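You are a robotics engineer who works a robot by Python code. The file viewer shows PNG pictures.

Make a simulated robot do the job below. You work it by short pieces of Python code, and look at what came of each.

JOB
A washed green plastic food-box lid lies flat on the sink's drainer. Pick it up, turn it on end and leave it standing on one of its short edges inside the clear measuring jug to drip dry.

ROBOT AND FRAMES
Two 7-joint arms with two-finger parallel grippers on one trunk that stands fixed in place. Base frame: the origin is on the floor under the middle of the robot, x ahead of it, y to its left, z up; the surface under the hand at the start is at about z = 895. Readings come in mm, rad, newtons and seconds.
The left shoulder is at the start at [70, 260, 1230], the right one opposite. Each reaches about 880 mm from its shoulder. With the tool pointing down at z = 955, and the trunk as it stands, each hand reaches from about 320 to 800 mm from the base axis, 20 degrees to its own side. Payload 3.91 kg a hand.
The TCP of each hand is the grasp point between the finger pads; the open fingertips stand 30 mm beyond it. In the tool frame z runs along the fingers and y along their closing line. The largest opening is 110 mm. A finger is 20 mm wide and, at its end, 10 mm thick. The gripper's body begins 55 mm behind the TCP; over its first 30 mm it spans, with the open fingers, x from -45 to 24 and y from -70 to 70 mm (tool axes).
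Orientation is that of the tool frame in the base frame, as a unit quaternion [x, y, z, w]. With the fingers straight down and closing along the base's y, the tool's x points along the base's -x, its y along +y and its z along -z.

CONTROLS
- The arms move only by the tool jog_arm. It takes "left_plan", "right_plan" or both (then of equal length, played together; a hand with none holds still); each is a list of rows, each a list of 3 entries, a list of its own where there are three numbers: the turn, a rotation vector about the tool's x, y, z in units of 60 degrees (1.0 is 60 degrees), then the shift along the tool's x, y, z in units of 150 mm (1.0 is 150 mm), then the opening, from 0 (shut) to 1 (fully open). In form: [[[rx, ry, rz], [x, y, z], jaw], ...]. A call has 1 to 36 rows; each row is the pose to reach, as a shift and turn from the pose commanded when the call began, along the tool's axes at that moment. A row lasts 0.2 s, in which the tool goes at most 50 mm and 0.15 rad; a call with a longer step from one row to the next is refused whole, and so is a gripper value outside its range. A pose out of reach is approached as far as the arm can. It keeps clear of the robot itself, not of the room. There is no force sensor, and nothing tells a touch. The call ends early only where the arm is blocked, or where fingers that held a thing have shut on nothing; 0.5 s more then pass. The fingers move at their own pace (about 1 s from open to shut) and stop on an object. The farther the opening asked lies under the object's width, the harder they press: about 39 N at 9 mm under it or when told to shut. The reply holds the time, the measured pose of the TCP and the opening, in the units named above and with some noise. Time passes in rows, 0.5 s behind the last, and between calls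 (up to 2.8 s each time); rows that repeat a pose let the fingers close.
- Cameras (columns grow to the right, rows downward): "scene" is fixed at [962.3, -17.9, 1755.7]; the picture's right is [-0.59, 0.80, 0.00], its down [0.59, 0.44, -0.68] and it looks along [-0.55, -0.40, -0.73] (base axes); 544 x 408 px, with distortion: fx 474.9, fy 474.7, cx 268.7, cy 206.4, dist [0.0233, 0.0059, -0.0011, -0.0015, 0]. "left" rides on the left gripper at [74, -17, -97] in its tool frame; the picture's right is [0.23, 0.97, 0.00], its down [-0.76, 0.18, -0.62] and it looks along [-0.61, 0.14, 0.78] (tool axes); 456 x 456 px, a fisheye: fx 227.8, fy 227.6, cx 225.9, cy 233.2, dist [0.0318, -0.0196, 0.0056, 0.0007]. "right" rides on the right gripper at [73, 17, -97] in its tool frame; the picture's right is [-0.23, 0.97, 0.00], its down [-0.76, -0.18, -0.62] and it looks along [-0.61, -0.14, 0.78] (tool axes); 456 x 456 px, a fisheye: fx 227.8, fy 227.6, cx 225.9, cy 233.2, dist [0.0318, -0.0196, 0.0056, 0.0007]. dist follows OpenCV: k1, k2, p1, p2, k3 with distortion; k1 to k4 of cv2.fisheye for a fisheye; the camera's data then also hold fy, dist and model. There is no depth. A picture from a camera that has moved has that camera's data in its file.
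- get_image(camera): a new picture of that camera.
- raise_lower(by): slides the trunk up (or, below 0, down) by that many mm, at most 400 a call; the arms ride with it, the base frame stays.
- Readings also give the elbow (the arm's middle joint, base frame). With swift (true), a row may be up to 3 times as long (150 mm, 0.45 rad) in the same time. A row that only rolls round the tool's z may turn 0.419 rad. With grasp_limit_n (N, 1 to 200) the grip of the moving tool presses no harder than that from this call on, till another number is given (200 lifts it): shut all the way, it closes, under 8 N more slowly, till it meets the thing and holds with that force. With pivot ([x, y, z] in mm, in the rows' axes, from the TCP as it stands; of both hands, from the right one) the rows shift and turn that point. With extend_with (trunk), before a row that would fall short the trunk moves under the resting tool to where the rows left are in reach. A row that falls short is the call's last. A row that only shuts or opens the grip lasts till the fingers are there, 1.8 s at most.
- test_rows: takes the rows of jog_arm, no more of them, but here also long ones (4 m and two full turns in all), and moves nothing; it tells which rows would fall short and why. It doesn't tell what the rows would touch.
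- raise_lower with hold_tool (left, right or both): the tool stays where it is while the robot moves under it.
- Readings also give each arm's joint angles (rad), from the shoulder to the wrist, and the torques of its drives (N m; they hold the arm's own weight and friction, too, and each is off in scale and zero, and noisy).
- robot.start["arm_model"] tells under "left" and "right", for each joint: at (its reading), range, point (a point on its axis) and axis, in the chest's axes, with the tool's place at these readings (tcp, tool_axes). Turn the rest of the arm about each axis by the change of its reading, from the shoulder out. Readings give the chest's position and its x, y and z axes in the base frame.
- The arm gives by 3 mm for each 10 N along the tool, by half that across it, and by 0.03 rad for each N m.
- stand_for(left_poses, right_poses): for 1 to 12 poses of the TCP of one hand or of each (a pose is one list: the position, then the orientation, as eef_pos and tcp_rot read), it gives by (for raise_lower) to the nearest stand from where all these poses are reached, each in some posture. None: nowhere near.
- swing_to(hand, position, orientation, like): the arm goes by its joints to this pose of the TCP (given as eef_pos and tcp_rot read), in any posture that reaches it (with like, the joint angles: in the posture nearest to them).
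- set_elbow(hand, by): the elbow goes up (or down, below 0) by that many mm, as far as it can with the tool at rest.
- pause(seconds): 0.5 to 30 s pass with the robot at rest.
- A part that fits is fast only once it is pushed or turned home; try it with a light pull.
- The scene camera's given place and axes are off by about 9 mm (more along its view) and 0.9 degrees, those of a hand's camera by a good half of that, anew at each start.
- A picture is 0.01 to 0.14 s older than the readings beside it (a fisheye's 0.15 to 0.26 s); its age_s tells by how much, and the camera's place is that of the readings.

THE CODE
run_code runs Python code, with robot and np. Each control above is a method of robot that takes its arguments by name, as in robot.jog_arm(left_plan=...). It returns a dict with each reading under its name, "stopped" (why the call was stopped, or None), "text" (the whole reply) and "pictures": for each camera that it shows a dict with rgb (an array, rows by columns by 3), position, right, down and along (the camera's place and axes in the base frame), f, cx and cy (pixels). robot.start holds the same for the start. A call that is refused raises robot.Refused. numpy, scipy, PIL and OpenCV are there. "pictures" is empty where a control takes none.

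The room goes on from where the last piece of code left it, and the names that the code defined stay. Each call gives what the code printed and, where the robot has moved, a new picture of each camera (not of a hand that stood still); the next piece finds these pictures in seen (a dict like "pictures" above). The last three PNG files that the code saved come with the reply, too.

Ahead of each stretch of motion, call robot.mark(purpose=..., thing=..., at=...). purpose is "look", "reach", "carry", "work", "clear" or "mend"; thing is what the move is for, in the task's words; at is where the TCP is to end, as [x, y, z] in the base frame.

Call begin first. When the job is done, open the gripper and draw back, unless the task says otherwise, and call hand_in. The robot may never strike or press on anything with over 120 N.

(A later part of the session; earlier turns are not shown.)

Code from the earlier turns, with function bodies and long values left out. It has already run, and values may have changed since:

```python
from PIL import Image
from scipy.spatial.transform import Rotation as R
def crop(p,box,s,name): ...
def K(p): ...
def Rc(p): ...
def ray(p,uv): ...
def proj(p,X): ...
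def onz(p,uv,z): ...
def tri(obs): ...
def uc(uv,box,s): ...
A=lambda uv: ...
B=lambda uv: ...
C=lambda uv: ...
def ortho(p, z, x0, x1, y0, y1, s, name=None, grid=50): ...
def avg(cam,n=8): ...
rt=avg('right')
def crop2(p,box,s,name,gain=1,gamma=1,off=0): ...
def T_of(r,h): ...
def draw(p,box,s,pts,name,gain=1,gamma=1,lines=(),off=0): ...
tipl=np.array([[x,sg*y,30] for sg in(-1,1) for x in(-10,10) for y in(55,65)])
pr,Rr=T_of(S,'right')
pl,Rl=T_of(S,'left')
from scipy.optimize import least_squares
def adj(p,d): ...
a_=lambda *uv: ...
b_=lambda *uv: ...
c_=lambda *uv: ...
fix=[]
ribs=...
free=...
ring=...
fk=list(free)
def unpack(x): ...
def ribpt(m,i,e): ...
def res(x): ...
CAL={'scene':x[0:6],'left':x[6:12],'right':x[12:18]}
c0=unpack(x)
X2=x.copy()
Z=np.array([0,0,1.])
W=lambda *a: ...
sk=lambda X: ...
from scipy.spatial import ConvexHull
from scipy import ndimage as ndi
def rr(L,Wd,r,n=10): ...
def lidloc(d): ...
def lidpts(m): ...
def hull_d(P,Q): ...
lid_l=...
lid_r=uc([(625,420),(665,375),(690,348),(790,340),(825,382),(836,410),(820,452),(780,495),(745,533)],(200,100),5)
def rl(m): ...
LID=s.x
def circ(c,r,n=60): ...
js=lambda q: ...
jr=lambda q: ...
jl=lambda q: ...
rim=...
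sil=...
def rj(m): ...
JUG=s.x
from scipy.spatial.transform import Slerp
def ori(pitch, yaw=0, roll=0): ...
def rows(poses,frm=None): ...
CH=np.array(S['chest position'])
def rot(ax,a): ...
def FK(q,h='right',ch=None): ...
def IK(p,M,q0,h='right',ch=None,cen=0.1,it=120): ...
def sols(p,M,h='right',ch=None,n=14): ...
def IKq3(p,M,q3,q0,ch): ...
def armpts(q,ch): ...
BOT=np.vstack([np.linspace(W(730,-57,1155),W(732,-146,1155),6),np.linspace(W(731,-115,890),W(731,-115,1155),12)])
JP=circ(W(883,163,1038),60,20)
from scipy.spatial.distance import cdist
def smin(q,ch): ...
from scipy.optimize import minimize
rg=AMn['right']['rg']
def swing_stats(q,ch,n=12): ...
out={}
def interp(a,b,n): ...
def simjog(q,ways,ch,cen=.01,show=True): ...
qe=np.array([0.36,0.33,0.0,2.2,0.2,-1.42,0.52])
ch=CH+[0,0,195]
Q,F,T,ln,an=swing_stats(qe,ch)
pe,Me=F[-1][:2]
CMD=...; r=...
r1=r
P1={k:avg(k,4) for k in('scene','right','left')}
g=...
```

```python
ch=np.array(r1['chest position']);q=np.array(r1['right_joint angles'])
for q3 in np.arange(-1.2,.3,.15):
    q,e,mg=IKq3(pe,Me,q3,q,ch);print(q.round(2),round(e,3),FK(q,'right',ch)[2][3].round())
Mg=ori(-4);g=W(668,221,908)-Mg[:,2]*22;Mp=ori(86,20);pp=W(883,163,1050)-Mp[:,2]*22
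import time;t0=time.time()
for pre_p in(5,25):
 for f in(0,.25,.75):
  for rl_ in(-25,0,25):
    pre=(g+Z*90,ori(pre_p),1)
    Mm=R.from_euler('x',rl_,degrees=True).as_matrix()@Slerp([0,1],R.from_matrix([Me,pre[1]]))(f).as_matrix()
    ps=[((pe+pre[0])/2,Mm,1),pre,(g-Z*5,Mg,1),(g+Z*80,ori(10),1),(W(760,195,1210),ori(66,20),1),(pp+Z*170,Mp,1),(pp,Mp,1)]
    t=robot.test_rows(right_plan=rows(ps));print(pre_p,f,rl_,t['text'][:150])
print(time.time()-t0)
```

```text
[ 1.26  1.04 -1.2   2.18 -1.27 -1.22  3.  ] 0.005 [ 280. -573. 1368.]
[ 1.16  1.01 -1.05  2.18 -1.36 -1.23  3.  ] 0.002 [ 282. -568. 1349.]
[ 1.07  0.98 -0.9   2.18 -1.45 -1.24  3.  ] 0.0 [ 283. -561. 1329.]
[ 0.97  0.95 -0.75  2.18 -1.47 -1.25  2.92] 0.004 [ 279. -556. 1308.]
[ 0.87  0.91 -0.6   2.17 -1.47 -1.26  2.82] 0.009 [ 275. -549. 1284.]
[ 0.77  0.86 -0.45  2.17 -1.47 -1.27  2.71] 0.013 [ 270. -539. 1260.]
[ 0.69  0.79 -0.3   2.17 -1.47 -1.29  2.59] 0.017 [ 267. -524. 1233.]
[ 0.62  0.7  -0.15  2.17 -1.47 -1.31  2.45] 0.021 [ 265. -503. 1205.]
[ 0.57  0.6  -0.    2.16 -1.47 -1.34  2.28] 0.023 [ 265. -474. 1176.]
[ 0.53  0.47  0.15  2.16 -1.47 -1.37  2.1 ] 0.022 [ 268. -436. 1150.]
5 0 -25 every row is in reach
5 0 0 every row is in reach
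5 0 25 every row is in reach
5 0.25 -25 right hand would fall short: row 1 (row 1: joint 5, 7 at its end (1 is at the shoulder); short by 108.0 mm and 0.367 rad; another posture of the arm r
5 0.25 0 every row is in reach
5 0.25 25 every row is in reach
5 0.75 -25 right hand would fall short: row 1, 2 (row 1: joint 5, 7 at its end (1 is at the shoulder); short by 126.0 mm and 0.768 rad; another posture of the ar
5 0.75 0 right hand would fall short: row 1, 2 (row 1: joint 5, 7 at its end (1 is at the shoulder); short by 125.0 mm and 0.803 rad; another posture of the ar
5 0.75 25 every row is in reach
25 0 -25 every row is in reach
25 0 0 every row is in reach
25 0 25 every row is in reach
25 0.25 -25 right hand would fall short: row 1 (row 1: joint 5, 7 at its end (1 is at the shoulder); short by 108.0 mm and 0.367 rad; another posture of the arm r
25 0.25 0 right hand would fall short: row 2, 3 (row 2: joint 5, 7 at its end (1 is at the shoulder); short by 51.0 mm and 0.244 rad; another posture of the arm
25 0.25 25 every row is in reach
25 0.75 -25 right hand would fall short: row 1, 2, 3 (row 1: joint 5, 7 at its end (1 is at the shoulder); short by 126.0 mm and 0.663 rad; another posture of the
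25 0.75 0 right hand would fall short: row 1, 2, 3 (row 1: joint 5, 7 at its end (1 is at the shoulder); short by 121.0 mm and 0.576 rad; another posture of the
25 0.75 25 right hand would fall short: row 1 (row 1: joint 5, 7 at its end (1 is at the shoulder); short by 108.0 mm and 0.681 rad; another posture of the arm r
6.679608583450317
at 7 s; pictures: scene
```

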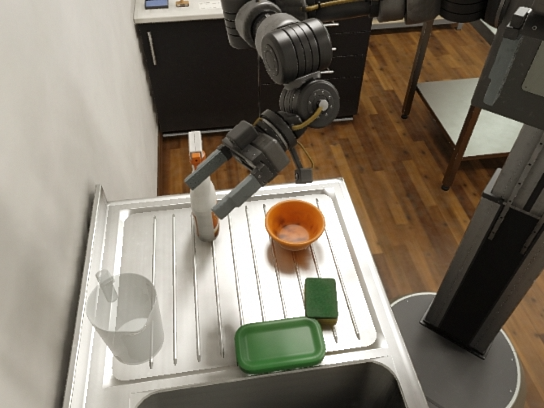

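```python
def sample(fn,dmax=35,amax=.13,ease=(True,True)):
    ss=np.linspace(0,1,201);P=[fn(s) for s in ss]
    d=[max(np.linalg.norm(b[0]-a[0])/dmax,R.from_matrix(a[1].T@b[1]).magnitude()/amax,1e-6) for a,b in zip(P[:-1],P[1:])]
    c=np.r_[0,np.cumsum(d)]
    for n in range(1,200):
        w=np.ones(n);i=np.arange(n)
        if ease[0]: w=np.minimum(w,(i+1)*.4)
        if ease[1]: w=np.minimum(w,(n-i)*.33)
        if w.sum()>=c[-1]: break
    return [fn(float(s)) for s in np.interp(np.cumsum(w)/w.sum()*c[-1],c,ss)]
def go(ps,**kw):
    global CMD
    r=robot.jog_arm(right_plan=rows(ps),**kw)
    p,M=T_of(r,'right')
    print('\n'.join(l for l in r['text'].split('\n') if not l.startswith('left')))
    print('stopped',r['stopped'],'sink',sk(p).round(1),'err',sk(p-ps[-1][0]).round(1),np.degrees(R.from_matrix(ps[-1][1].T@M).as_rotvec()).round(2))
    CMD=[ps[-1][0].copy(),ps[-1][1].copy()] if not r['stopped'] else [p,M]
    return r
pre=(W(670,221,1020),ori(2),1)
sl=Slerp([0,1],R.from_matrix([Me,pre[1]]))
res_={}
for pw in(2,2.5,3):
    ps=sample(lambda s:(pe+(pre[0]-pe)*s,sl(s**pw).as_matrix(),1))
    rest=[(g-Z*5,Mg,1),(g+Z*80,ori(10),1),(W(760,195,1210),ori(66,20),1),(pp+Z*170,Mp,1),(pp,Mp,1)]
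    t=robot.test_rows(right_plan=rows(ps+rest));print(pw,len(ps),t['text']);res_[pw]=(ps,t['text'])
ps,tx=res_[2.5]
if tx.startswith('every row'):
    robot.mark(purpose='reach',thing='green plastic food-box lid',at=[float(a) for a in g])
    r2=go(ps)
```

```text
2 13 every row is in reach
2.5 13 every row is in reach
3 14 every row is in reach
time_s: 10.1
right_eef_pos: [629.8, -317.9, 1017.4]
right_tcp_rot: [0.383, 0.924, -0.006, 0.014]
right_gripper_width: 110.0
right_joint angles: [1.267, 0.447, -1.391, 0.871, -1.414, -0.267, 2.737]
right_joint torques: [25.71, 1.71, 6.65, 1.58, -0.11, 0.07, -0.1]
right_elbow: [409.8, -393.9, 1324.5]
right joints allow a turn about the tool's z of: [0.175, -6.283]
trunk travel left (down, up): [-935.0, 5.0]
chest position: [0.9, -0.9, 1423.5]
chest axes: [[1.0, 0.0, -0.0001], [0.0, 1.0, 0.0003], [0.0001, -0.0003, 1.0]]
stopped None sink [ 670.1  220.5 1017.4] err [ 0.1 -0.5 -2.6] [0.02 0.26 0.03]
at 10 s; pictures: scene, right
```

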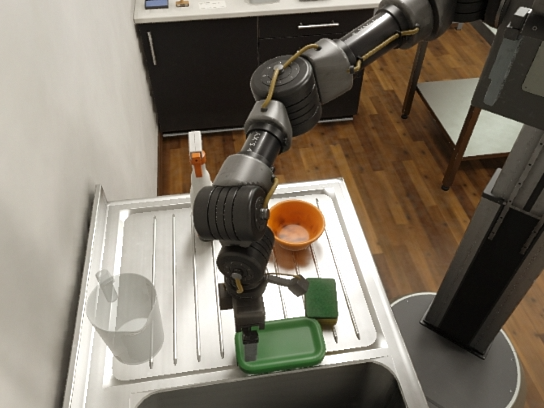

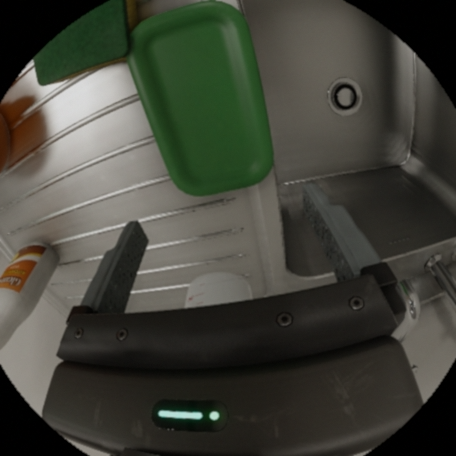

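```python
P2={k:avg(k,6) for k in('scene','right','left')}
c2=adj(P2['right'],CAL['right']);print(sk(c2['position']),P2['right']['position'],r2['pictures']['right']['position'] if r2['pictures'] else None)
rp=np.array([ribpt(X2[18:25],i,e) for i in range(10) for e in(0,1)])
draw(c2,(20,0,330,310),4,rp,'a.png',1.6,lines=lidpts(LID)[::3])
crop2(c2,(100,0,300,210),6,'b.png',2.0)
def orthos(p,z,u0,u1,v0,v1,s,name=None,grid=20,gain=1):
    q=dict(p);q['position']=sk(p['position'])
    for k in('right','down','along'): q[k]=sk(p[k])
    q['rgb']=np.clip(p.get('rgbf',p['rgb'])*float(gain),0,255).astype(np.uint8)
    return ortho(q,z,u0,u1,v0,v1,s,name,grid)
orthos(c2,912,500,740,130,310,5,'c.png',gain=2);
```

```text
[ 586.675  240.888 1110.78 ] [ 586.6 -252.  1113.2] None
at 10 s; pictures: a.png, b.png, c.png
```

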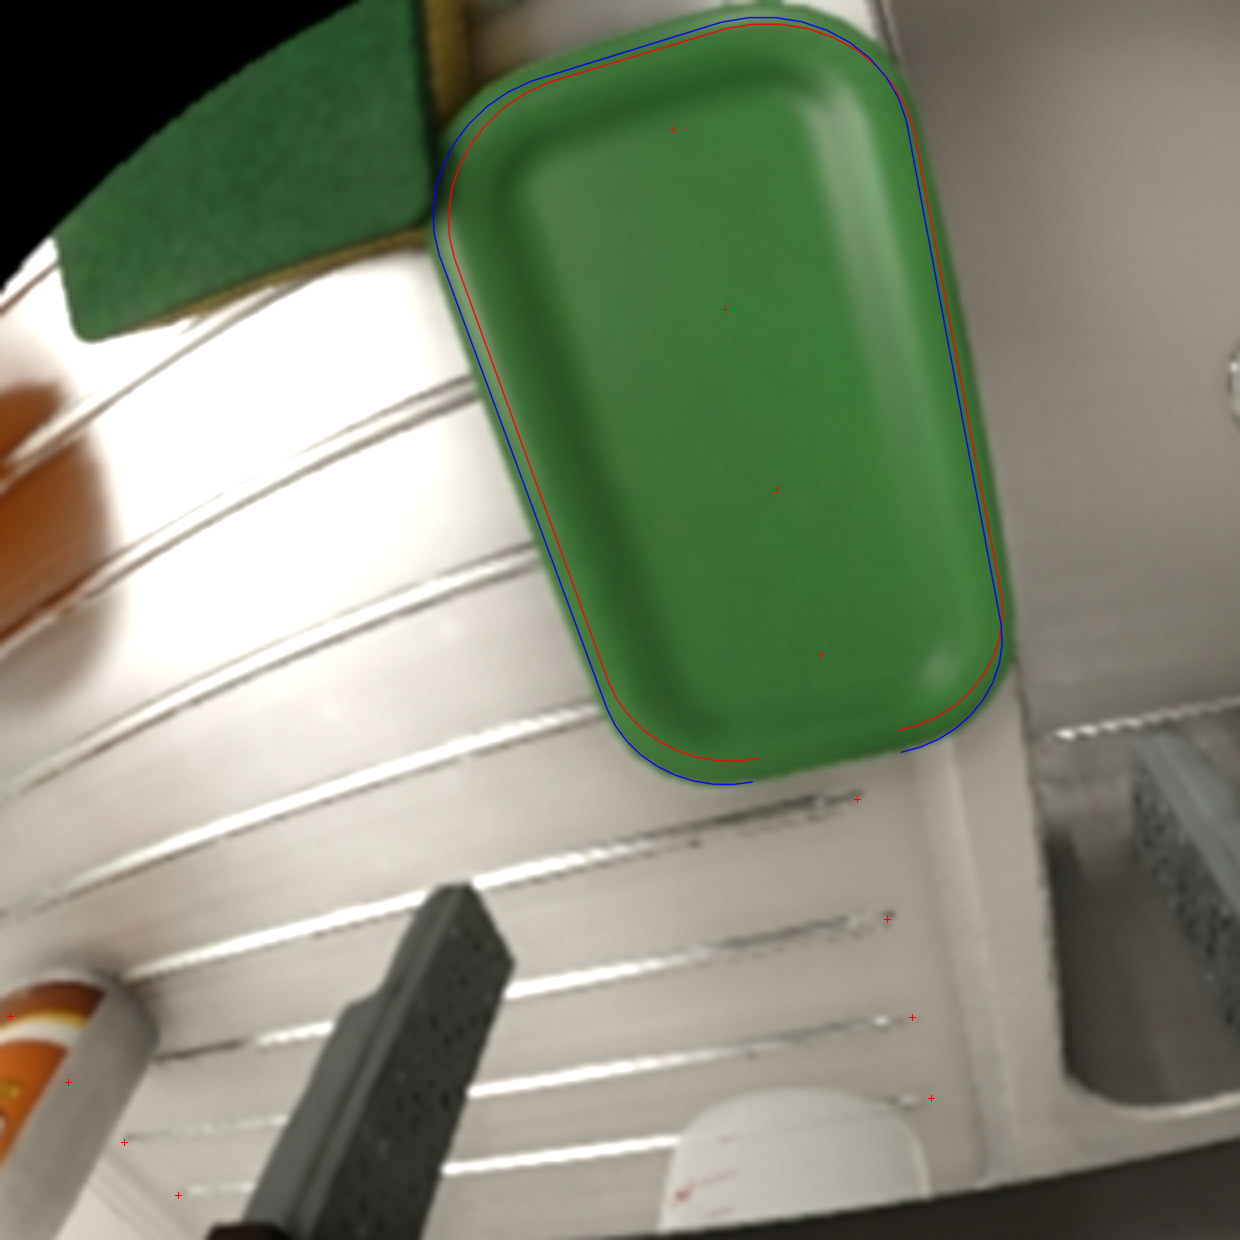

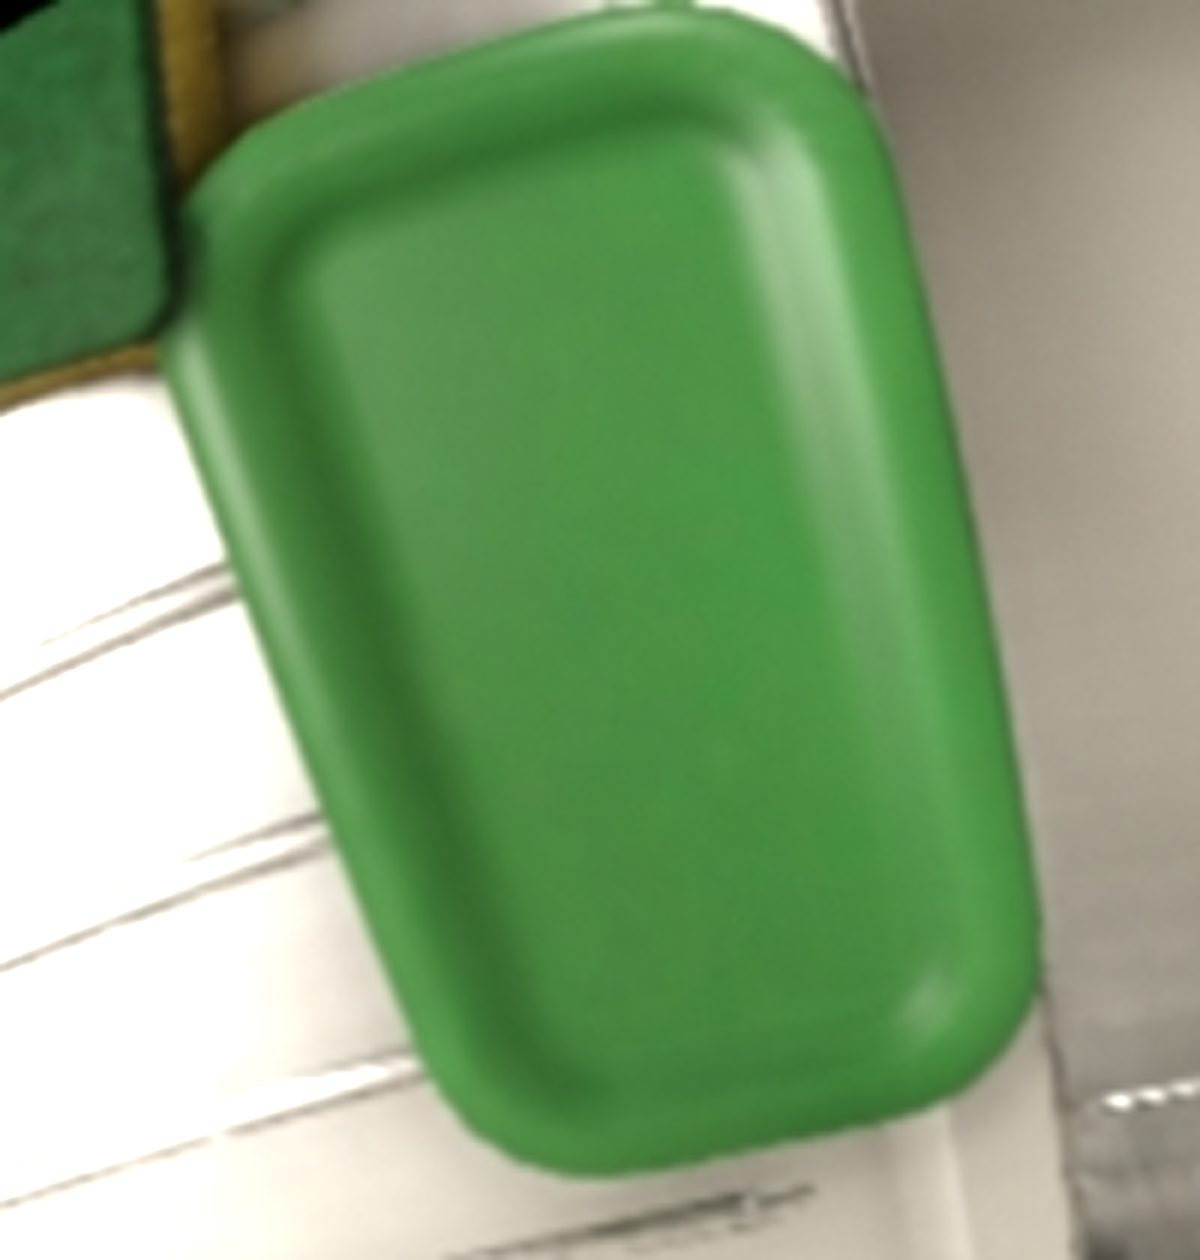

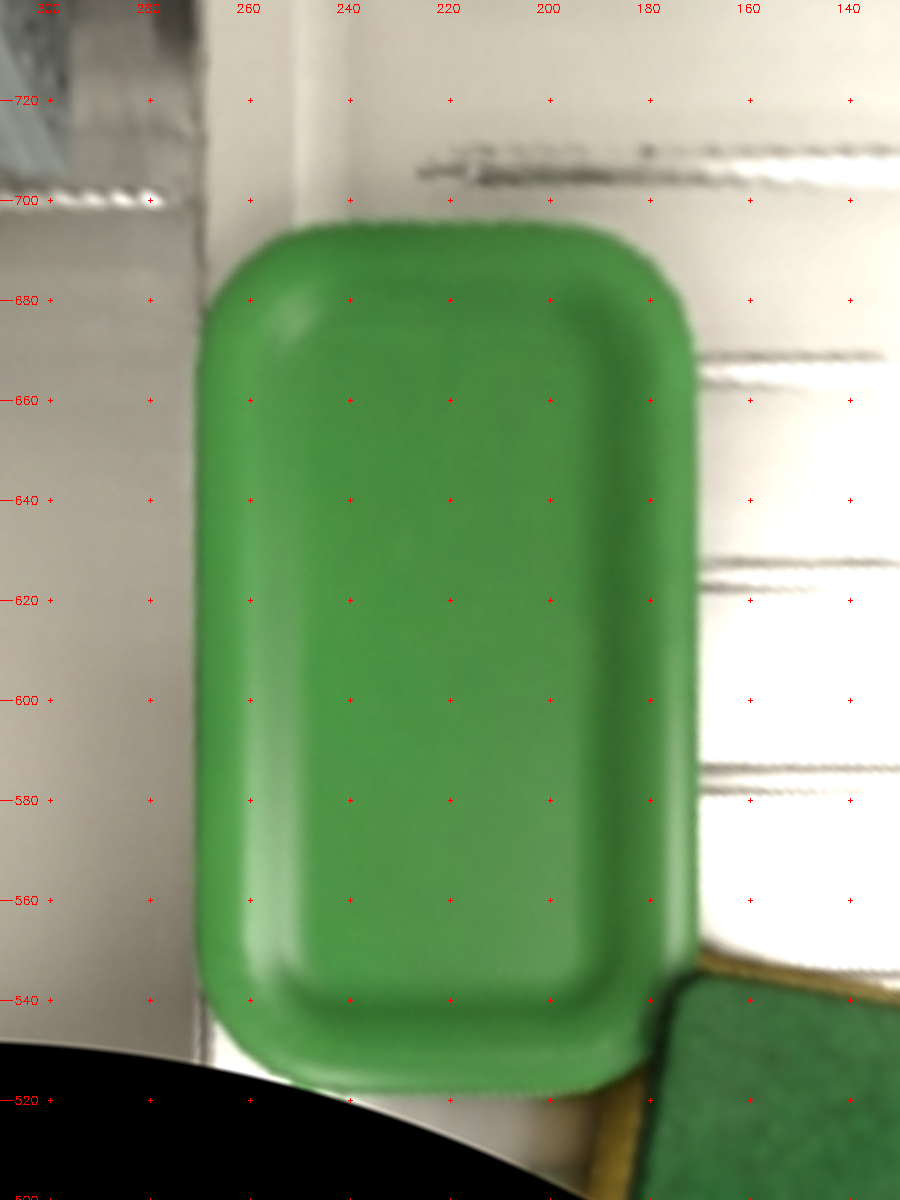

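```python
def green_edge(p,P,n=160,half=4):
    # sub-pixel outline of green near the projected hull of P
    uv=proj(p,P);h=uv[ConvexHull(uv).vertices];h=np.vstack([h,h[:1]])
    c=np.r_[0,np.cumsum(np.linalg.norm(np.diff(h,axis=0),axis=1))];t=np.linspace(0,c[-1],n,endpoint=False)
    f=lambda t:np.c_[np.interp(t%c[-1],c,h[:,0]),np.interp(t%c[-1],c,h[:,1])]
    q=f(t);tg=f(t+1)-f(t-1);nr=np.c_[tg[:,1],-tg[:,0]];nr/=np.linalg.norm(nr,axis=1)[:,None]
    im=p['rgbf'];o=[];d=np.arange(-half-3,half+3,.1)
    for a,b in zip(q,nr):
        s=a+d[:,None]*b
        if s.min()<0 or s[:,0].max()>im.shape[1]-1 or s[:,1].max()>im.shape[0]-1: continue
        v=np.stack([ndi.map_coordinates(im[...,k],[s[:,1],s[:,0]],order=1) for k in range(3)],1)
        gr=(v[:,1]-(v[:,0]+v[:,2])/2)/(v[:,1]+5)
        if gr[0]<.18 or gr[-1]>.1: continue
        i=np.where(gr>.16)[0][-1]
        if i<22 or i>len(d)-23: continue
        A,B=v[i-22],v[i+22];w=(v[i-22:i+23]-A)@(B-A)/((B-A)@(B-A))
        j=np.where(w<.5)[0][-1];o.append(s[i-22+j]+b*.05)
    return np.array(o)
def dens(P,step=4):
    P=np.vstack([P,P[:1]]);return np.vstack([np.linspace(a,b,max(1,int(np.linalg.norm(b-a)/step)),endpoint=False) for a,b in zip(P[:-1],P[1:])])
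def rr(L,Wd,r,n=10,m=12):
    o=[]
    for k,(sx,sy) in enumerate([(1,1),(-1,1),(-1,-1),(1,-1)]):
        t=np.linspace(0,np.pi/2,n)+k*np.pi/2
        o.append(np.c_[sx*(L/2-r)+r*np.cos(t),sy*(Wd/2-r)+r*np.sin(t)])
    return np.vstack([np.vstack([o[k],np.linspace(o[k][-1],o[(k+1)%4][0],m)[1:]]) for k in range(4)])
PL=np.vstack(lidpts(LID));cl1=adj(P1['left'],CAL['left'])
e2=green_edge(c2,PL,half=5);es=green_edge(c0['s'],PL,80,2);el1=green_edge(cl1,PL,50,2)
print(len(e2),len(es),len(el1))
obs=[(c2,e2,.7),(c0['s'],es,.7),(cl1,el1,1.2),(c0['l'],lid_l,.6),(c0['r'],lid_r,.6)]
def rl(m):
    P=np.vstack(lidpts(m));return np.concatenate([hull_d(proj(p,P),q)/s for p,q,s in obs])
s=least_squares(rl,LID,x_scale='jac',loss='soft_l1');print(s.x,np.sqrt(np.diag(np.linalg.inv(s.jac.T@s.jac))),np.sqrt(np.mean(s.fun**2)));LID2=s.x
print(s.fun.round(1))
a=draw(c0['s'],(228,305,338,385),6,[],None,lines=lidpts(LID2)[::3]);b=draw(cl1,(105,95,180,165),8,[],None,1.4,lines=lidpts(LID2)[::3])
c=draw(c0['r'],(310,150,380,220),8,[],None,1.8,lines=lidpts(LID2)[::3]);d=crop2(c0['r'],(310,150,380,220),8,None,2.2)
def tile(ims,nc,name):
    H=max(i.shape[0] for i in ims);Wd=max(i.shape[1] for i in ims);o=np.zeros((H*(-(-len(ims)//nc)),Wd*nc,3),np.uint8)
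    for k,i in enumerate(ims): o[k//nc*H:k//nc*H+i.shape[0],k%nc*Wd:k%nc*Wd+i.shape[1]]=i
    Image.fromarray(o).save(name)
tile([a,b,c,d],2,'a.png')
tile([orthos(c0['s'],903,500,760,140,300,3.5),orthos(c2,903,500,760,140,300,3.5,gain=2)],2,'b.png')
p1_,R1_=T_of(r1,'right');p2_,R2_=T_of(r2,'right')
tile([draw(adj(P1['scene'],CAL['scene']),(175,150,255,230),8,p1_+tipl@R1_.T,None,1.3,.8),draw(adj(P2['scene'],CAL['scene']),(210,290,290,370),8,p2_+tipl@R2_.T,None,1.3,.8)],2,'c.png')
```

```text
132 74 46
[608.742 221.221 901.468  -0.014   0.03   -0.002 170.651  98.231  29.808  18.702] [0.199 0.1   0.965 0.013 0.006 0.002 0.702 0.463 0.575 1.515] 0.720841300211599
[ 0.6  0.8  0.9  0.5  0.4  0.7  0.4  0.8  0.6  0.6  0.7  0.1 -0.3 -0.7  2.3  1.  -0.6 -0.9 -0.5 -0.7 -0.6 -0.4 -0.6 -0.5 -0.4 -0.3 -0.4 -0.3 -0.2 -0.4 -0.2
 -0.1  0.  -0.3 -0.   0.1 -0.1  0.2  0.  -0.   0.1 -0.   0.1  0.2  0.   0.3  0.3  0.1  0.3  0.4  0.4  0.2  0.5  0.3  0.3  0.4  0.4 -0.1  0.7  1.7  0.3  0.4
  0.4  0.6  0.4  0.5  0.5 -0.1 -0.2 -0.3 -0.3 -0.4 -0.2 -0.4 -0.4 -0.7 -0.5 -0.4 -0.8 -0.3 -0.4 -0.7 -0.9 -0.7 -0.5 -0.1 -0.1 -0.1  0.5 -0.   0.2  0.4 -0.3
  0.   0.2  0.5  0.4  0.1  0.2  0.1  0.2  0.3  0.3  0.1  0.1  0.   0.  -0.   0.2  0.   0.1  0.1 -0.1  0.  -0.2 -0.1 -0.3 -0.3 -0.2 -0.4 -0.2 -0.2 -0.4 -0.4
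 -0.3 -0.4 -0.4 -0.5 -0.4 -0.4 -0.4  0.1  1.   0.8  0.9  0.6  0.6  0.4  0.6  0.4  0.6  0.9  1.2  0.1  0.6  0.4  0.8  0.3  0.9  0.3  0.8  0.3  0.1 -0.3  0.
 -0.4  0.1  0.5  0.2 -0.2  0.1 -0.4 -0.3 -0.6 -1.  -2.1 -0.9 -1.4 -1.4 -1.2 -1.5 -1.3 -2.5 -0.9 -1.6 -1.4 -1.  -2.7  0.9  1.1  0.8  1.   0.8  0.8  0.8  0.7
  0.8  0.5  0.7  0.3  0.5 -0.1  0.4  0.4  0.   0.3 -0.   0.3  0.2 -1.4 -1.5 -0.8  0.1  1.   1.1  0.9 -0.5 -0.7 -0.7 -0.8 -0.8 -0.9 -0.8 -0.7 -0.7 -0.6 -0.5
 -0.6 -1.3 -0.7 -0.4 -0.2 -0.  -0.1 -0.2 -0.4 -0.2  0.2  0.4  0.5  0.6  0.7  0.5  0.5  0.7  0.7  0.6  0.6  0.6  0.3  0.6  1.2  0.9  0.9  0.9  0.8  0.7 -0.3
 -0.5 -1.1 -0.2 -0.3  0.9  0.2  0.6  0.7 -0.1 -1.6 -1.3 -1.9 -2.1 -1.8 -1.8  0.1  0.3  0.2 -1.3 -1.2 -1.3  0.5 -1.  -0.1  1.   1.2  1.7]
at 10 s; pictures: a.png, b.png, c.png
```

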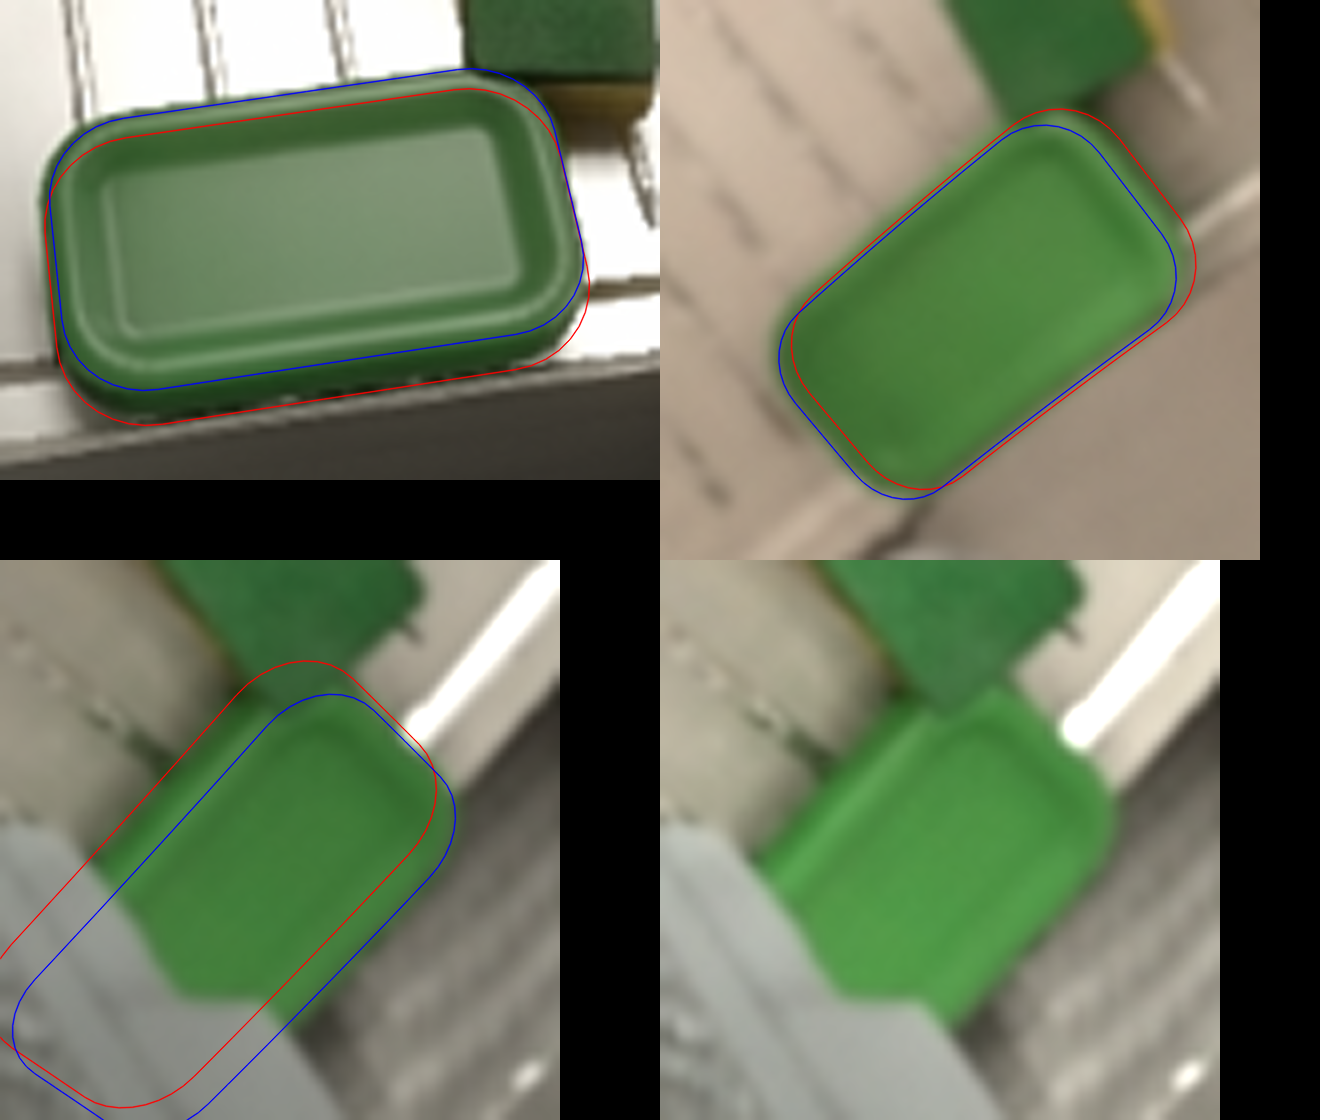

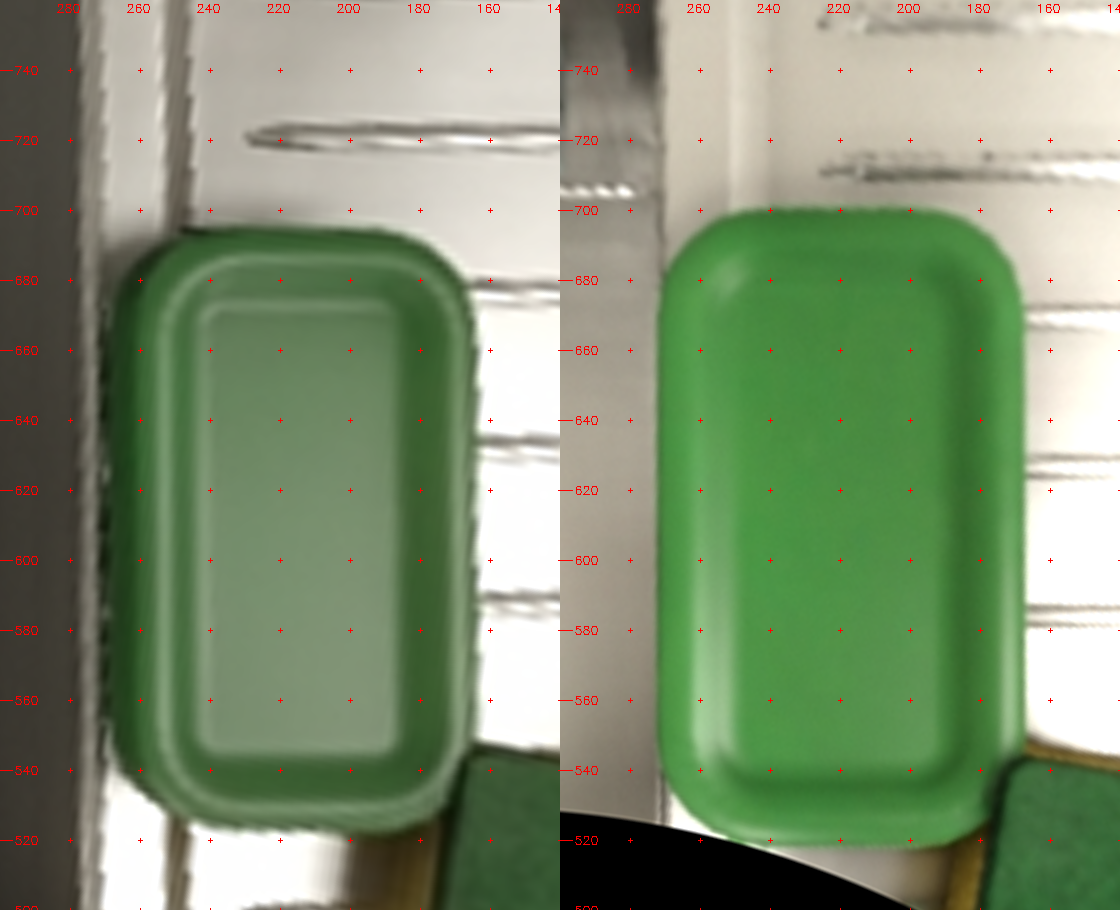

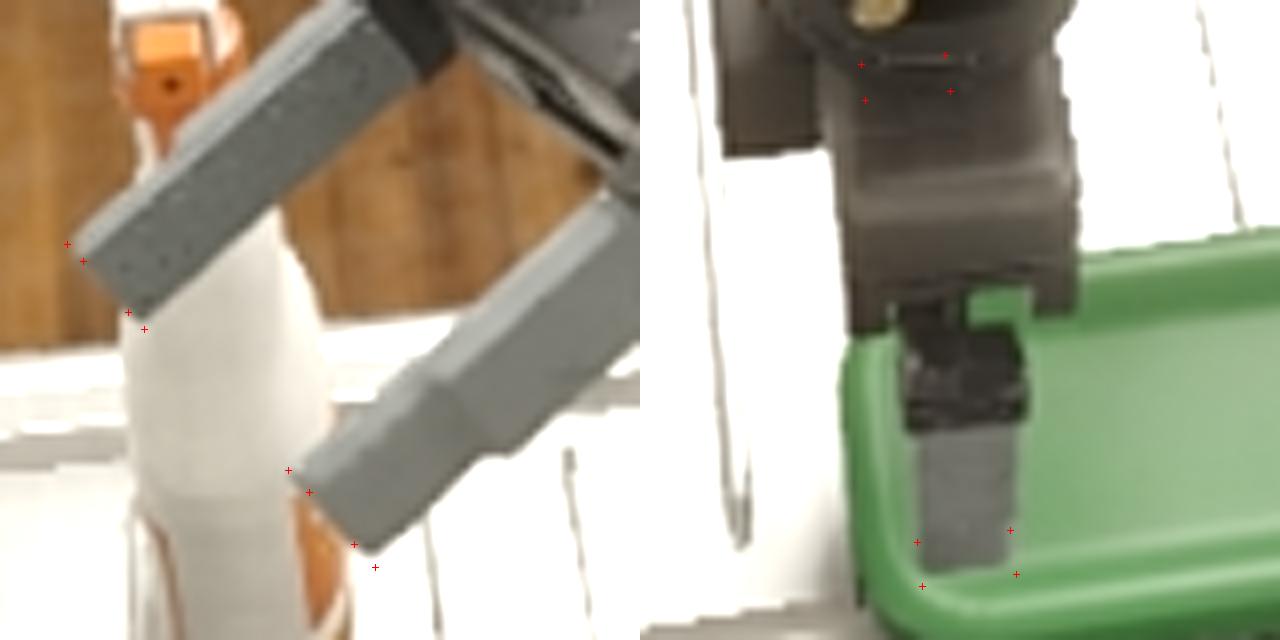

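```python
c1=adj(P1['right'],CAL['right'])
m=JUG;Ls=[circ(W(*m[:3]),m[3]),circ(W(m[4],m[5],891),m[6])]
crop2(c1,(55,0,185,135),8,'a.png',2.2,off=40)
tile([draw(c1,(55,0,185,135),5,[],None,1.6,lines=Ls),draw(c2,(170,255,270,320),7,[],None,1.6,lines=Ls)],2,'b.png')
crop2(c2,(170,255,270,320),10,'c.png',2.4,off=50)
print(sk(tri([(c0['s'],uc((1003,492),(225,270),9)),(c0['l'],uc((632,322),(70,70),8))])[0]))
print(sk(tri([(c0['r'],uc((702,116),(200,100),5)),(c0['l'],uc((492,42),(70,70),8))])[0]))
```

```text
[488.257 187.313 894.7  ]
[469.943  99.561 899.1  ]
at 10 s; pictures: a.png, b.png, c.png
```

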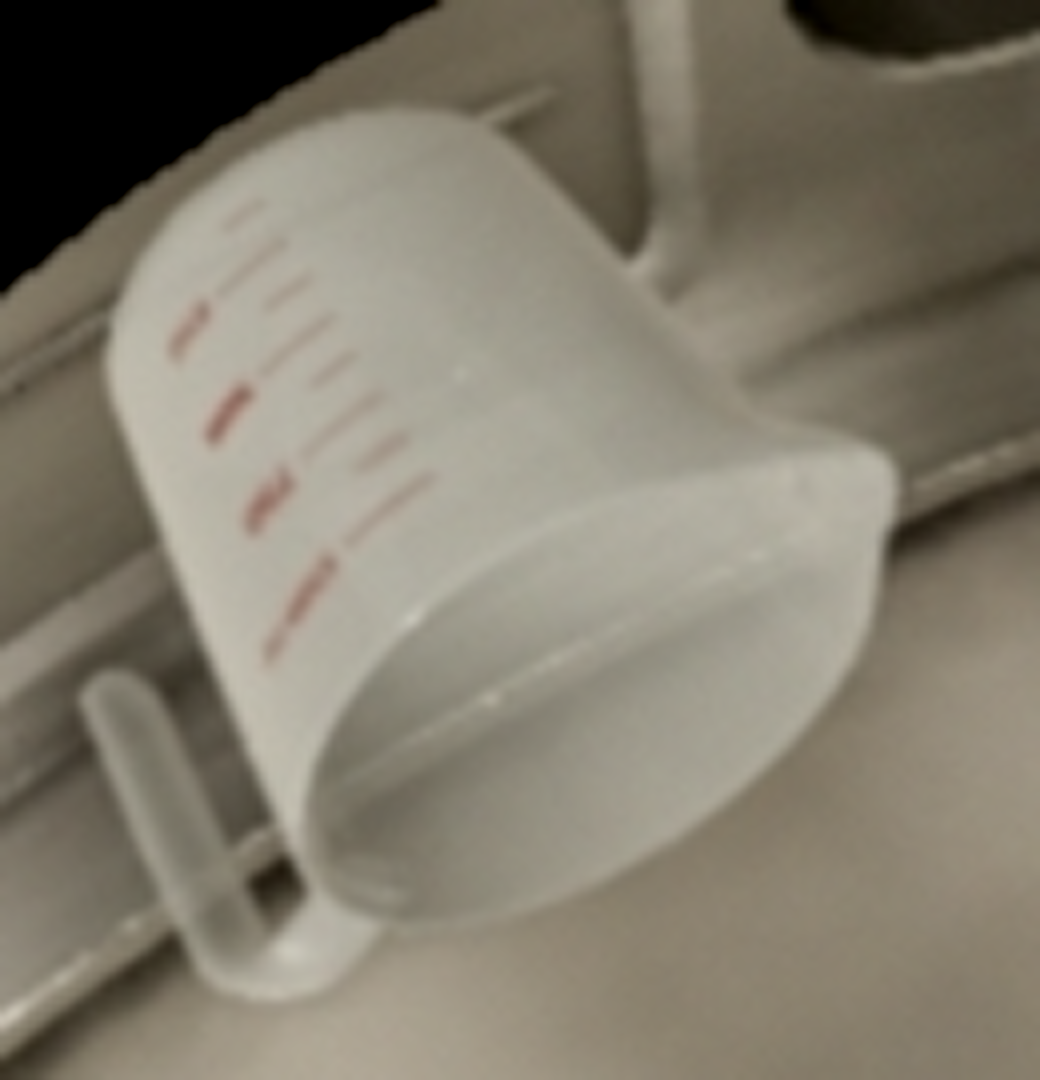

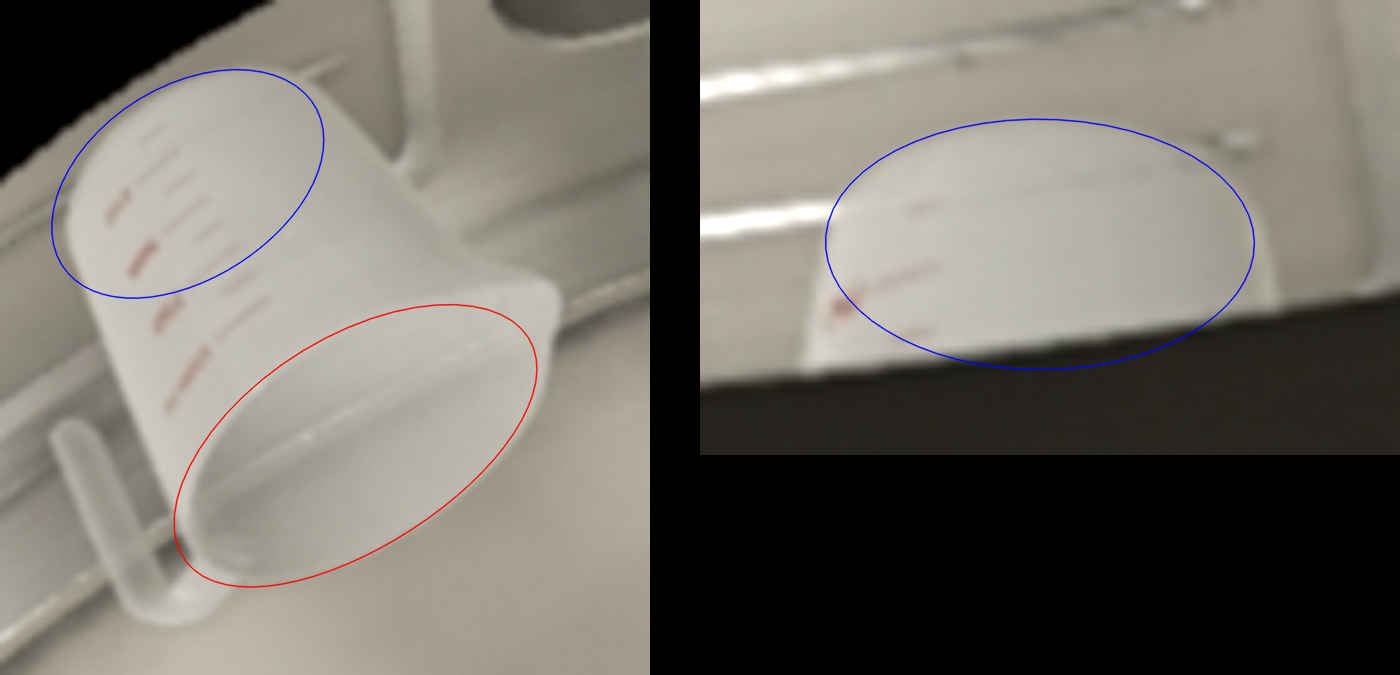

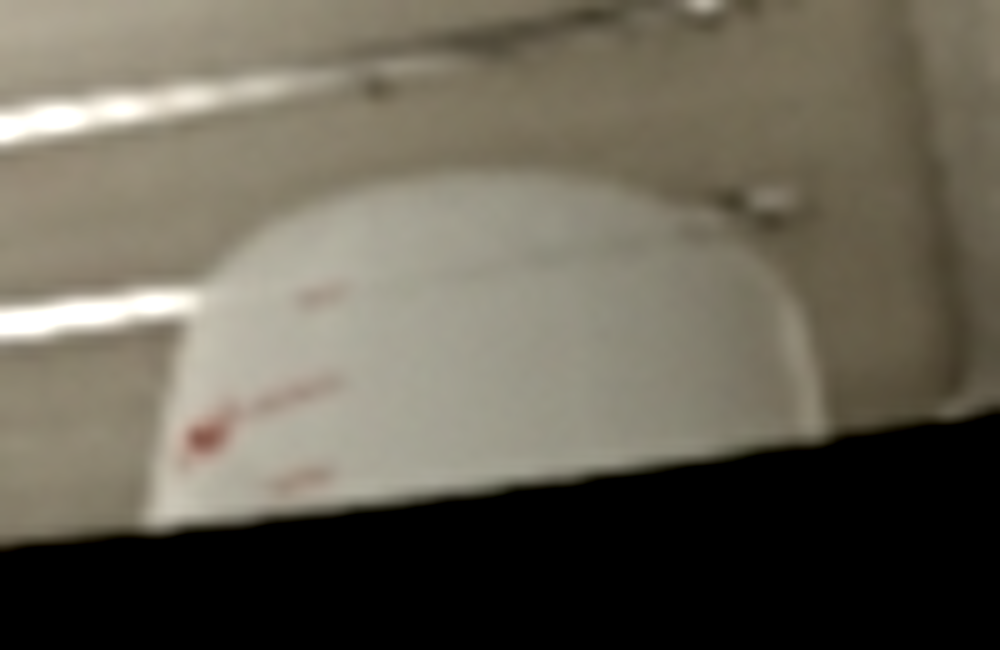

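```python
j1=lambda q:uc(q,(55,0),8);j2=lambda q:uc(q,(170,255),10);d2=lambda *q:uc(q,(20,0),4)
rim2=dict(rim);sil2=dict(sil)
rim2['r1']=j1([(303,810),(330,720),(400,625),(500,550),(600,500),(440,927),(540,903),(660,843),(770,762),(845,680)])
sil2['r1']=j1([(280,765),(220,635),(160,510),(112,395),(108,335),(145,240),(220,165),(310,118),(400,103),(470,117),(540,170),(610,248),(670,312)])
sil2['r2']=j2([(147,510),(168,400),(185,325),(250,235),(360,187),(480,168),(600,180),(750,245),(800,300),(828,420)])
ribs2=ribs+[('r1',9,1,j1((557,91))),('r2',6,1,d2(864,796)),('r2',7,1,d2(895,916)),('r2',8,1,d2(912,1018))]
free2={k:list(v) for k,v in free.items()};free2['sp1'].append(('r2',d2(78,346)));free2['htip'].append(('r1',j1((112,672))))
fixT=[]
for k,X,uv,s_ in fix:
    P_,R_=(pr,Rr) if X[1]<-300 else (pl,Rl); fixT.append((k,P_,R_,R_.T@(X-P_),uv,s_))
for t,uv in [((-10,-65),(72,243)),((-10,-55),(86,262)),((10,-55),(143,324)),((-10,55),(291,470)),((10,65),(372,559))]: fixT.append(('s',p1_,R1_,np.array([*t,30.]),uc(uv,(175,150),8),.8))
for t,uv in [((-10,65),(286,573)),((10,65),(371,564))]: fixT.append(('s',p2_,R2_,np.array([*t,30.]),uc(uv,(210,290),8),.8))
n0=len(X2)
def cams(x):
    c=unpack(x);c['r1']=adj(P1['right'],x[12:18]+x[n0:n0+6]);c['r2']=adj(P2['right'],x[12:18]+x[n0+6:n0+12]);c['r']=adj(rt,x[12:18]+x[n0+12:n0+18]);c['rT']=adj(rt,x[12:18]);return c
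def res2(x):
    c=cams(x);r=[];tip=x[n0+18:n0+21];J=x[n0+21:n0+27];L=x[n0+27:n0+37]
    r+=list(x[0:3]/[7,7,9])+list(x[3:6]/0.012)+list(x[6:9]/5)+list(x[9:12]/.009)+list(x[12:15]/5)+list(x[15:18]/.009)+list((x[n0:n0+18].reshape(3,6)/[1,1,1,.003,.003,.003]).ravel())+list(tip/1.)
    for k,P_,R_,t,uv,s in fixT:
        t=t+[np.sign(t[0])*tip[0],np.sign(t[1])*tip[1]*(abs(t[1])>60),tip[2]]
        r+=list((proj(c['rT' if k=='r' else k],P_+R_@t)[0]-uv)/s)
    for k,i,e,uv in ribs2: r+=list((proj(c[k],ribpt(x[18:25],i,e))[0]-uv)/.6)
    for k,uv in ring:
        X=onz(c[k],uv,x[26])[0]; n=x[n0-1]; r.append(((abs((X[0]-x[27])/x[n0-2])**n+abs(X[1])**n)**(1/n)-x[25])/4)
    for j,n in enumerate(fk):
        for k,uv in free2[n]: r+=list((proj(c[k],x[28+3*j:31+3*j])[0]-uv)/.9)
    top=circ(W(*J[:3]),J[3]);bot=circ(W(J[0],J[1],J[4]),J[5])
    for k in rim2: r+=list(hull_d(proj(c[k],top),rim2[k])/.8)
    for k in sil2: r+=list(hull_d(proj(c[k],np.vstack([top*t+bot*(1-t) for t in np.linspace(0,1,5)])),sil2[k])/.8)
    P=np.vstack(lidpts(L))
    for k,q,s in[('r2',e2,1.5),('s',es,1.3),('l',lid_l,.8),('r',lid_r,.8)]: r+=list(hull_d(proj(c[k],P),q)/s)
    return np.array(r)
sol=least_squares(res2,np.r_[X2,np.zeros(21),JUG[:4],893,50,LID2],x_scale='jac',max_nfev=25);x=X3=sol.x
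sd=np.sqrt(np.diag(np.linalg.inv(sol.jac.T@sol.jac)))
print(np.sqrt(np.mean(sol.fun**2)));print(x[:18].reshape(3,6));print(x[18:25]);print(x[n0:n0+18].reshape(3,6));print('tip',x[n0+18:n0+21]);print('jug',x[n0+21:n0+27],sd[n0+21:n0+27]);print('lid',x[n0+27:],sd[n0+27:])
for j,n in enumerate(fk): print(n,sk(x[28+3*j:31+3*j]).round(1))
CAL={'scene':x[0:6],'left':x[6:12],'right':x[12:18]};JG=x[n0+21:n0+27];LID3=x[n0+27:]
```

```text
0.5303116472043671
[[ -3.44  -14.631  11.92    0.008  -0.002  -0.003]
 [ -2.236   7.637  -3.488   0.007  -0.006  -0.002]
 [  4.27   -6.691  -1.408   0.01    0.001   0.008]]
[ 197.812 -439.156  889.648   -0.785   45.229  394.568  888.709]
[[-0.591  1.022 -0.611 -0.001 -0.003 -0.   ]
 [ 0.642  0.218  0.752 -0.001  0.     0.   ]
 [ 0.699  0.14  -0.702  0.001  0.004  0.001]]
tip [-0.471 -0.095 -0.133]
jug [ 883.187  164.145 1037.718   59.017  892.195   50.623] [0.887 0.87  1.2   0.323 1.717 0.444]
lid [610.163 221.562 900.28   -0.024   0.025  -0.003 169.322  97.408  29.641  20.365] [0.684 0.77  1.777 0.019 0.011 0.004 1.039 0.743 0.983 2.006]
sp1 [533.3  87.7 924.4]
sp2 [471.6  98.  922.6]
sp3 [487.5 188.2 923.6]
corner [ 372.5 -221.3  903.1]
splash [ 979.4 -229.6  953.2]
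spout [ 851.3  229.2 1033.7]
htip [929.4  82.2 918.6]
at 10 s; pictures: none, as the robot has not moved
```

```python
def bez(P,s):
    P=[np.array(p,float) for p in P]
    while len(P)>1: P=[a+(b-a)*s for a,b in zip(P[:-1],P[1:])]
    return P[0]
Mg=ori(-1);g=W(670,221.5,935)
def carry(g,Mg,top,Mp,pw=1.3):
    sl=Slerp([0,1],R.from_matrix([Mg,Mp]))
    return lambda s:(bez([g,g+W(15,5,170),top+W(-110,25,10),top],s),sl(s**pw).as_matrix(),0)
def lid_in_tool(g,Mg):
    L=LID3.copy();L[3:5]=0;L[2]=902;L[9]=18
    return (np.vstack(lidpts(L))-g)@Mg
LT=lid_in_tool(g,Mg)
for dz in(0,-40,-75):
  for yaw in(0,10,20,30):
    Mp=ori(89,yaw);pp=W(883,164,1051)-Mp[:,2]*24
    fn=carry(g,Mg,pp+Z*160,Mp);cp=sample(fn,45,.14)
    ps=[(g,Mg,1)]+cp+[(pp,Mp,0),(pp-Mp[:,2]*110+Z*70,Mp,1)]
    t=robot.test_rows(right_plan=rows([(p-Z*dz,M,j) for p,M,j in ps]));print(dz,yaw,len(cp),t['text'][:200])
for p,M,j in cp:
    X=p+LT@M.T;print(sk(p).round(),X[:,2].min().round(),cdist(X,JP).min().round())
```

```text
0 0 14 every row is in reach
0 10 14 every row is in reach
0 20 15 every row is in reach
0 30 15 every row is in reach
-40 0 14 every row is in reach
-40 10 14 every row is in reach
-40 20 15 every row is in reach
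-40 30 15 every row is in reach
-75 0 14 right hand would fall short: row 5, 6, 7, 8, 9, 10, 11, 12, 13, 14, 15, 16 (row 5: joint 5, 7 at its end (1 is at the shoulder); short by 32.0 mm and 0.105 rad; another posture of the arm reaches the 
-75 10 14 right hand would fall short: row 5, 6, 7, 8, 9, 10, 11, 12 (row 5: joint 5, 7 at its end (1 is at the shoulder); short by 21.0 mm and 0.07 rad; another posture of the arm reaches the last pose; with e
-75 20 15 right hand would fall short: row 6, 7, 8, 9 (row 6: joint 5, 7 at its end (1 is at the shoulder); short by 12.0 mm and 0.052 rad; another posture of the arm reaches the last pose; with extend_with the
-75 30 15 every row is in reach
[672. 222. 952.] 916.0 166.0
[676. 221. 985.] 941.0 143.0
[ 684.  219. 1027.] 967.0 117.0
[ 696.  214. 1066.] 990.0 96.0
[ 708.  208. 1099.] 1007.0 88.0
[ 722.  202. 1126.] 1020.0 91.0
[ 736.  195. 1149.] 1031.0 99.0
[ 752.  188. 1168.] 1039.0 98.0
[ 769.  181. 1184.] 1046.0 85.0
[ 786.  175. 1195.] 1051.0 64.0
[ 804.  168. 1204.] 1056.0 38.0
[ 823.  162. 1209.] 1060.0 23.0
[ 842.  157. 1212.] 1064.0 30.0
[ 856.  154. 1212.] 1066.0 37.0
[ 862.  152. 1211.] 1067.0 41.0
at 10 s; pictures: scene
```

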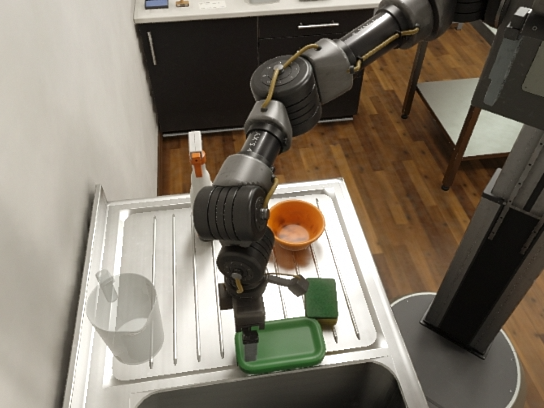

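```python
def line(p,M,j0,j1=None,**kw):
    a,A=CMD;sl=Slerp([0,1],R.from_matrix([A,M]));j1=j0 if j1 is None else j1
    return sample(lambda s:(a+(p-a)*s,sl(s).as_matrix(),j0+(j1-j0)*s),**kw)
robot.mark(purpose='reach',thing='green plastic food-box lid',at=[float(a) for a in g])
r3=go(line(W(670,221.7,957),Mg,1,dmax=30))
P3={k:avg(k,5) for k in('scene','right','left')}
c3=adj(P3['right'],CAL['right']);p3_,R3_=T_of(r3,'right')
print((P3['right']['position']-p3_)@R3_,(P2['right']['position']-p2_)@R2_,(rt['position']-pr)@Rr)
draw(c3,(40,0,400,330),3,np.vstack([p3_+tipl@R3_.T,g+tipl@Mg.T]),'a.png',1.6,lines=lidpts(LID3)[::3])
orthos(c3,916,560,740,130,310,5,'b.png',gain=1.8,grid=10)
draw(adj(P3['scene'],CAL['scene']),(210,290,350,408),7,p3_+tipl@R3_.T,'c.png',1.1,.8);
```

```text
time_s: 11.4
right_eef_pos: [629.9, -317.7, 956.3]
right_tcp_rot: [0.382, 0.924, 0.004, -0.006]
right_gripper_width: 110.0
right_joint angles: [1.197, 0.344, -1.436, 0.585, -1.281, -0.18, 2.545]
right_joint torques: [26.07, 1.55, 4.91, 1.02, 0.05, 0.18, -0.07]
right_elbow: [410.2, -359.7, 1294.2]
right joints allow a turn about the tool's z of: [0.698, -6.283]
trunk travel left (down, up): [-935.0, 5.0]
chest position: [0.9, -0.9, 1423.5]
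chest axes: [[1.0, 0.0, -0.0001], [0.0, 1.0, 0.0003], [0.0001, -0.0003, 1.0]]
stopped None sink [670.1 220.8 956.3] err [ 0.1 -0.9 -0.7] [-0.16 -0.19 -0.08]
[ 71.85   15.712 -96.449] [ 74.201  15.978 -98.11 ] [ 72.705  17.1   -97.346]
at 11 s; pictures: scene, right, a.png, b.png, c.png
```

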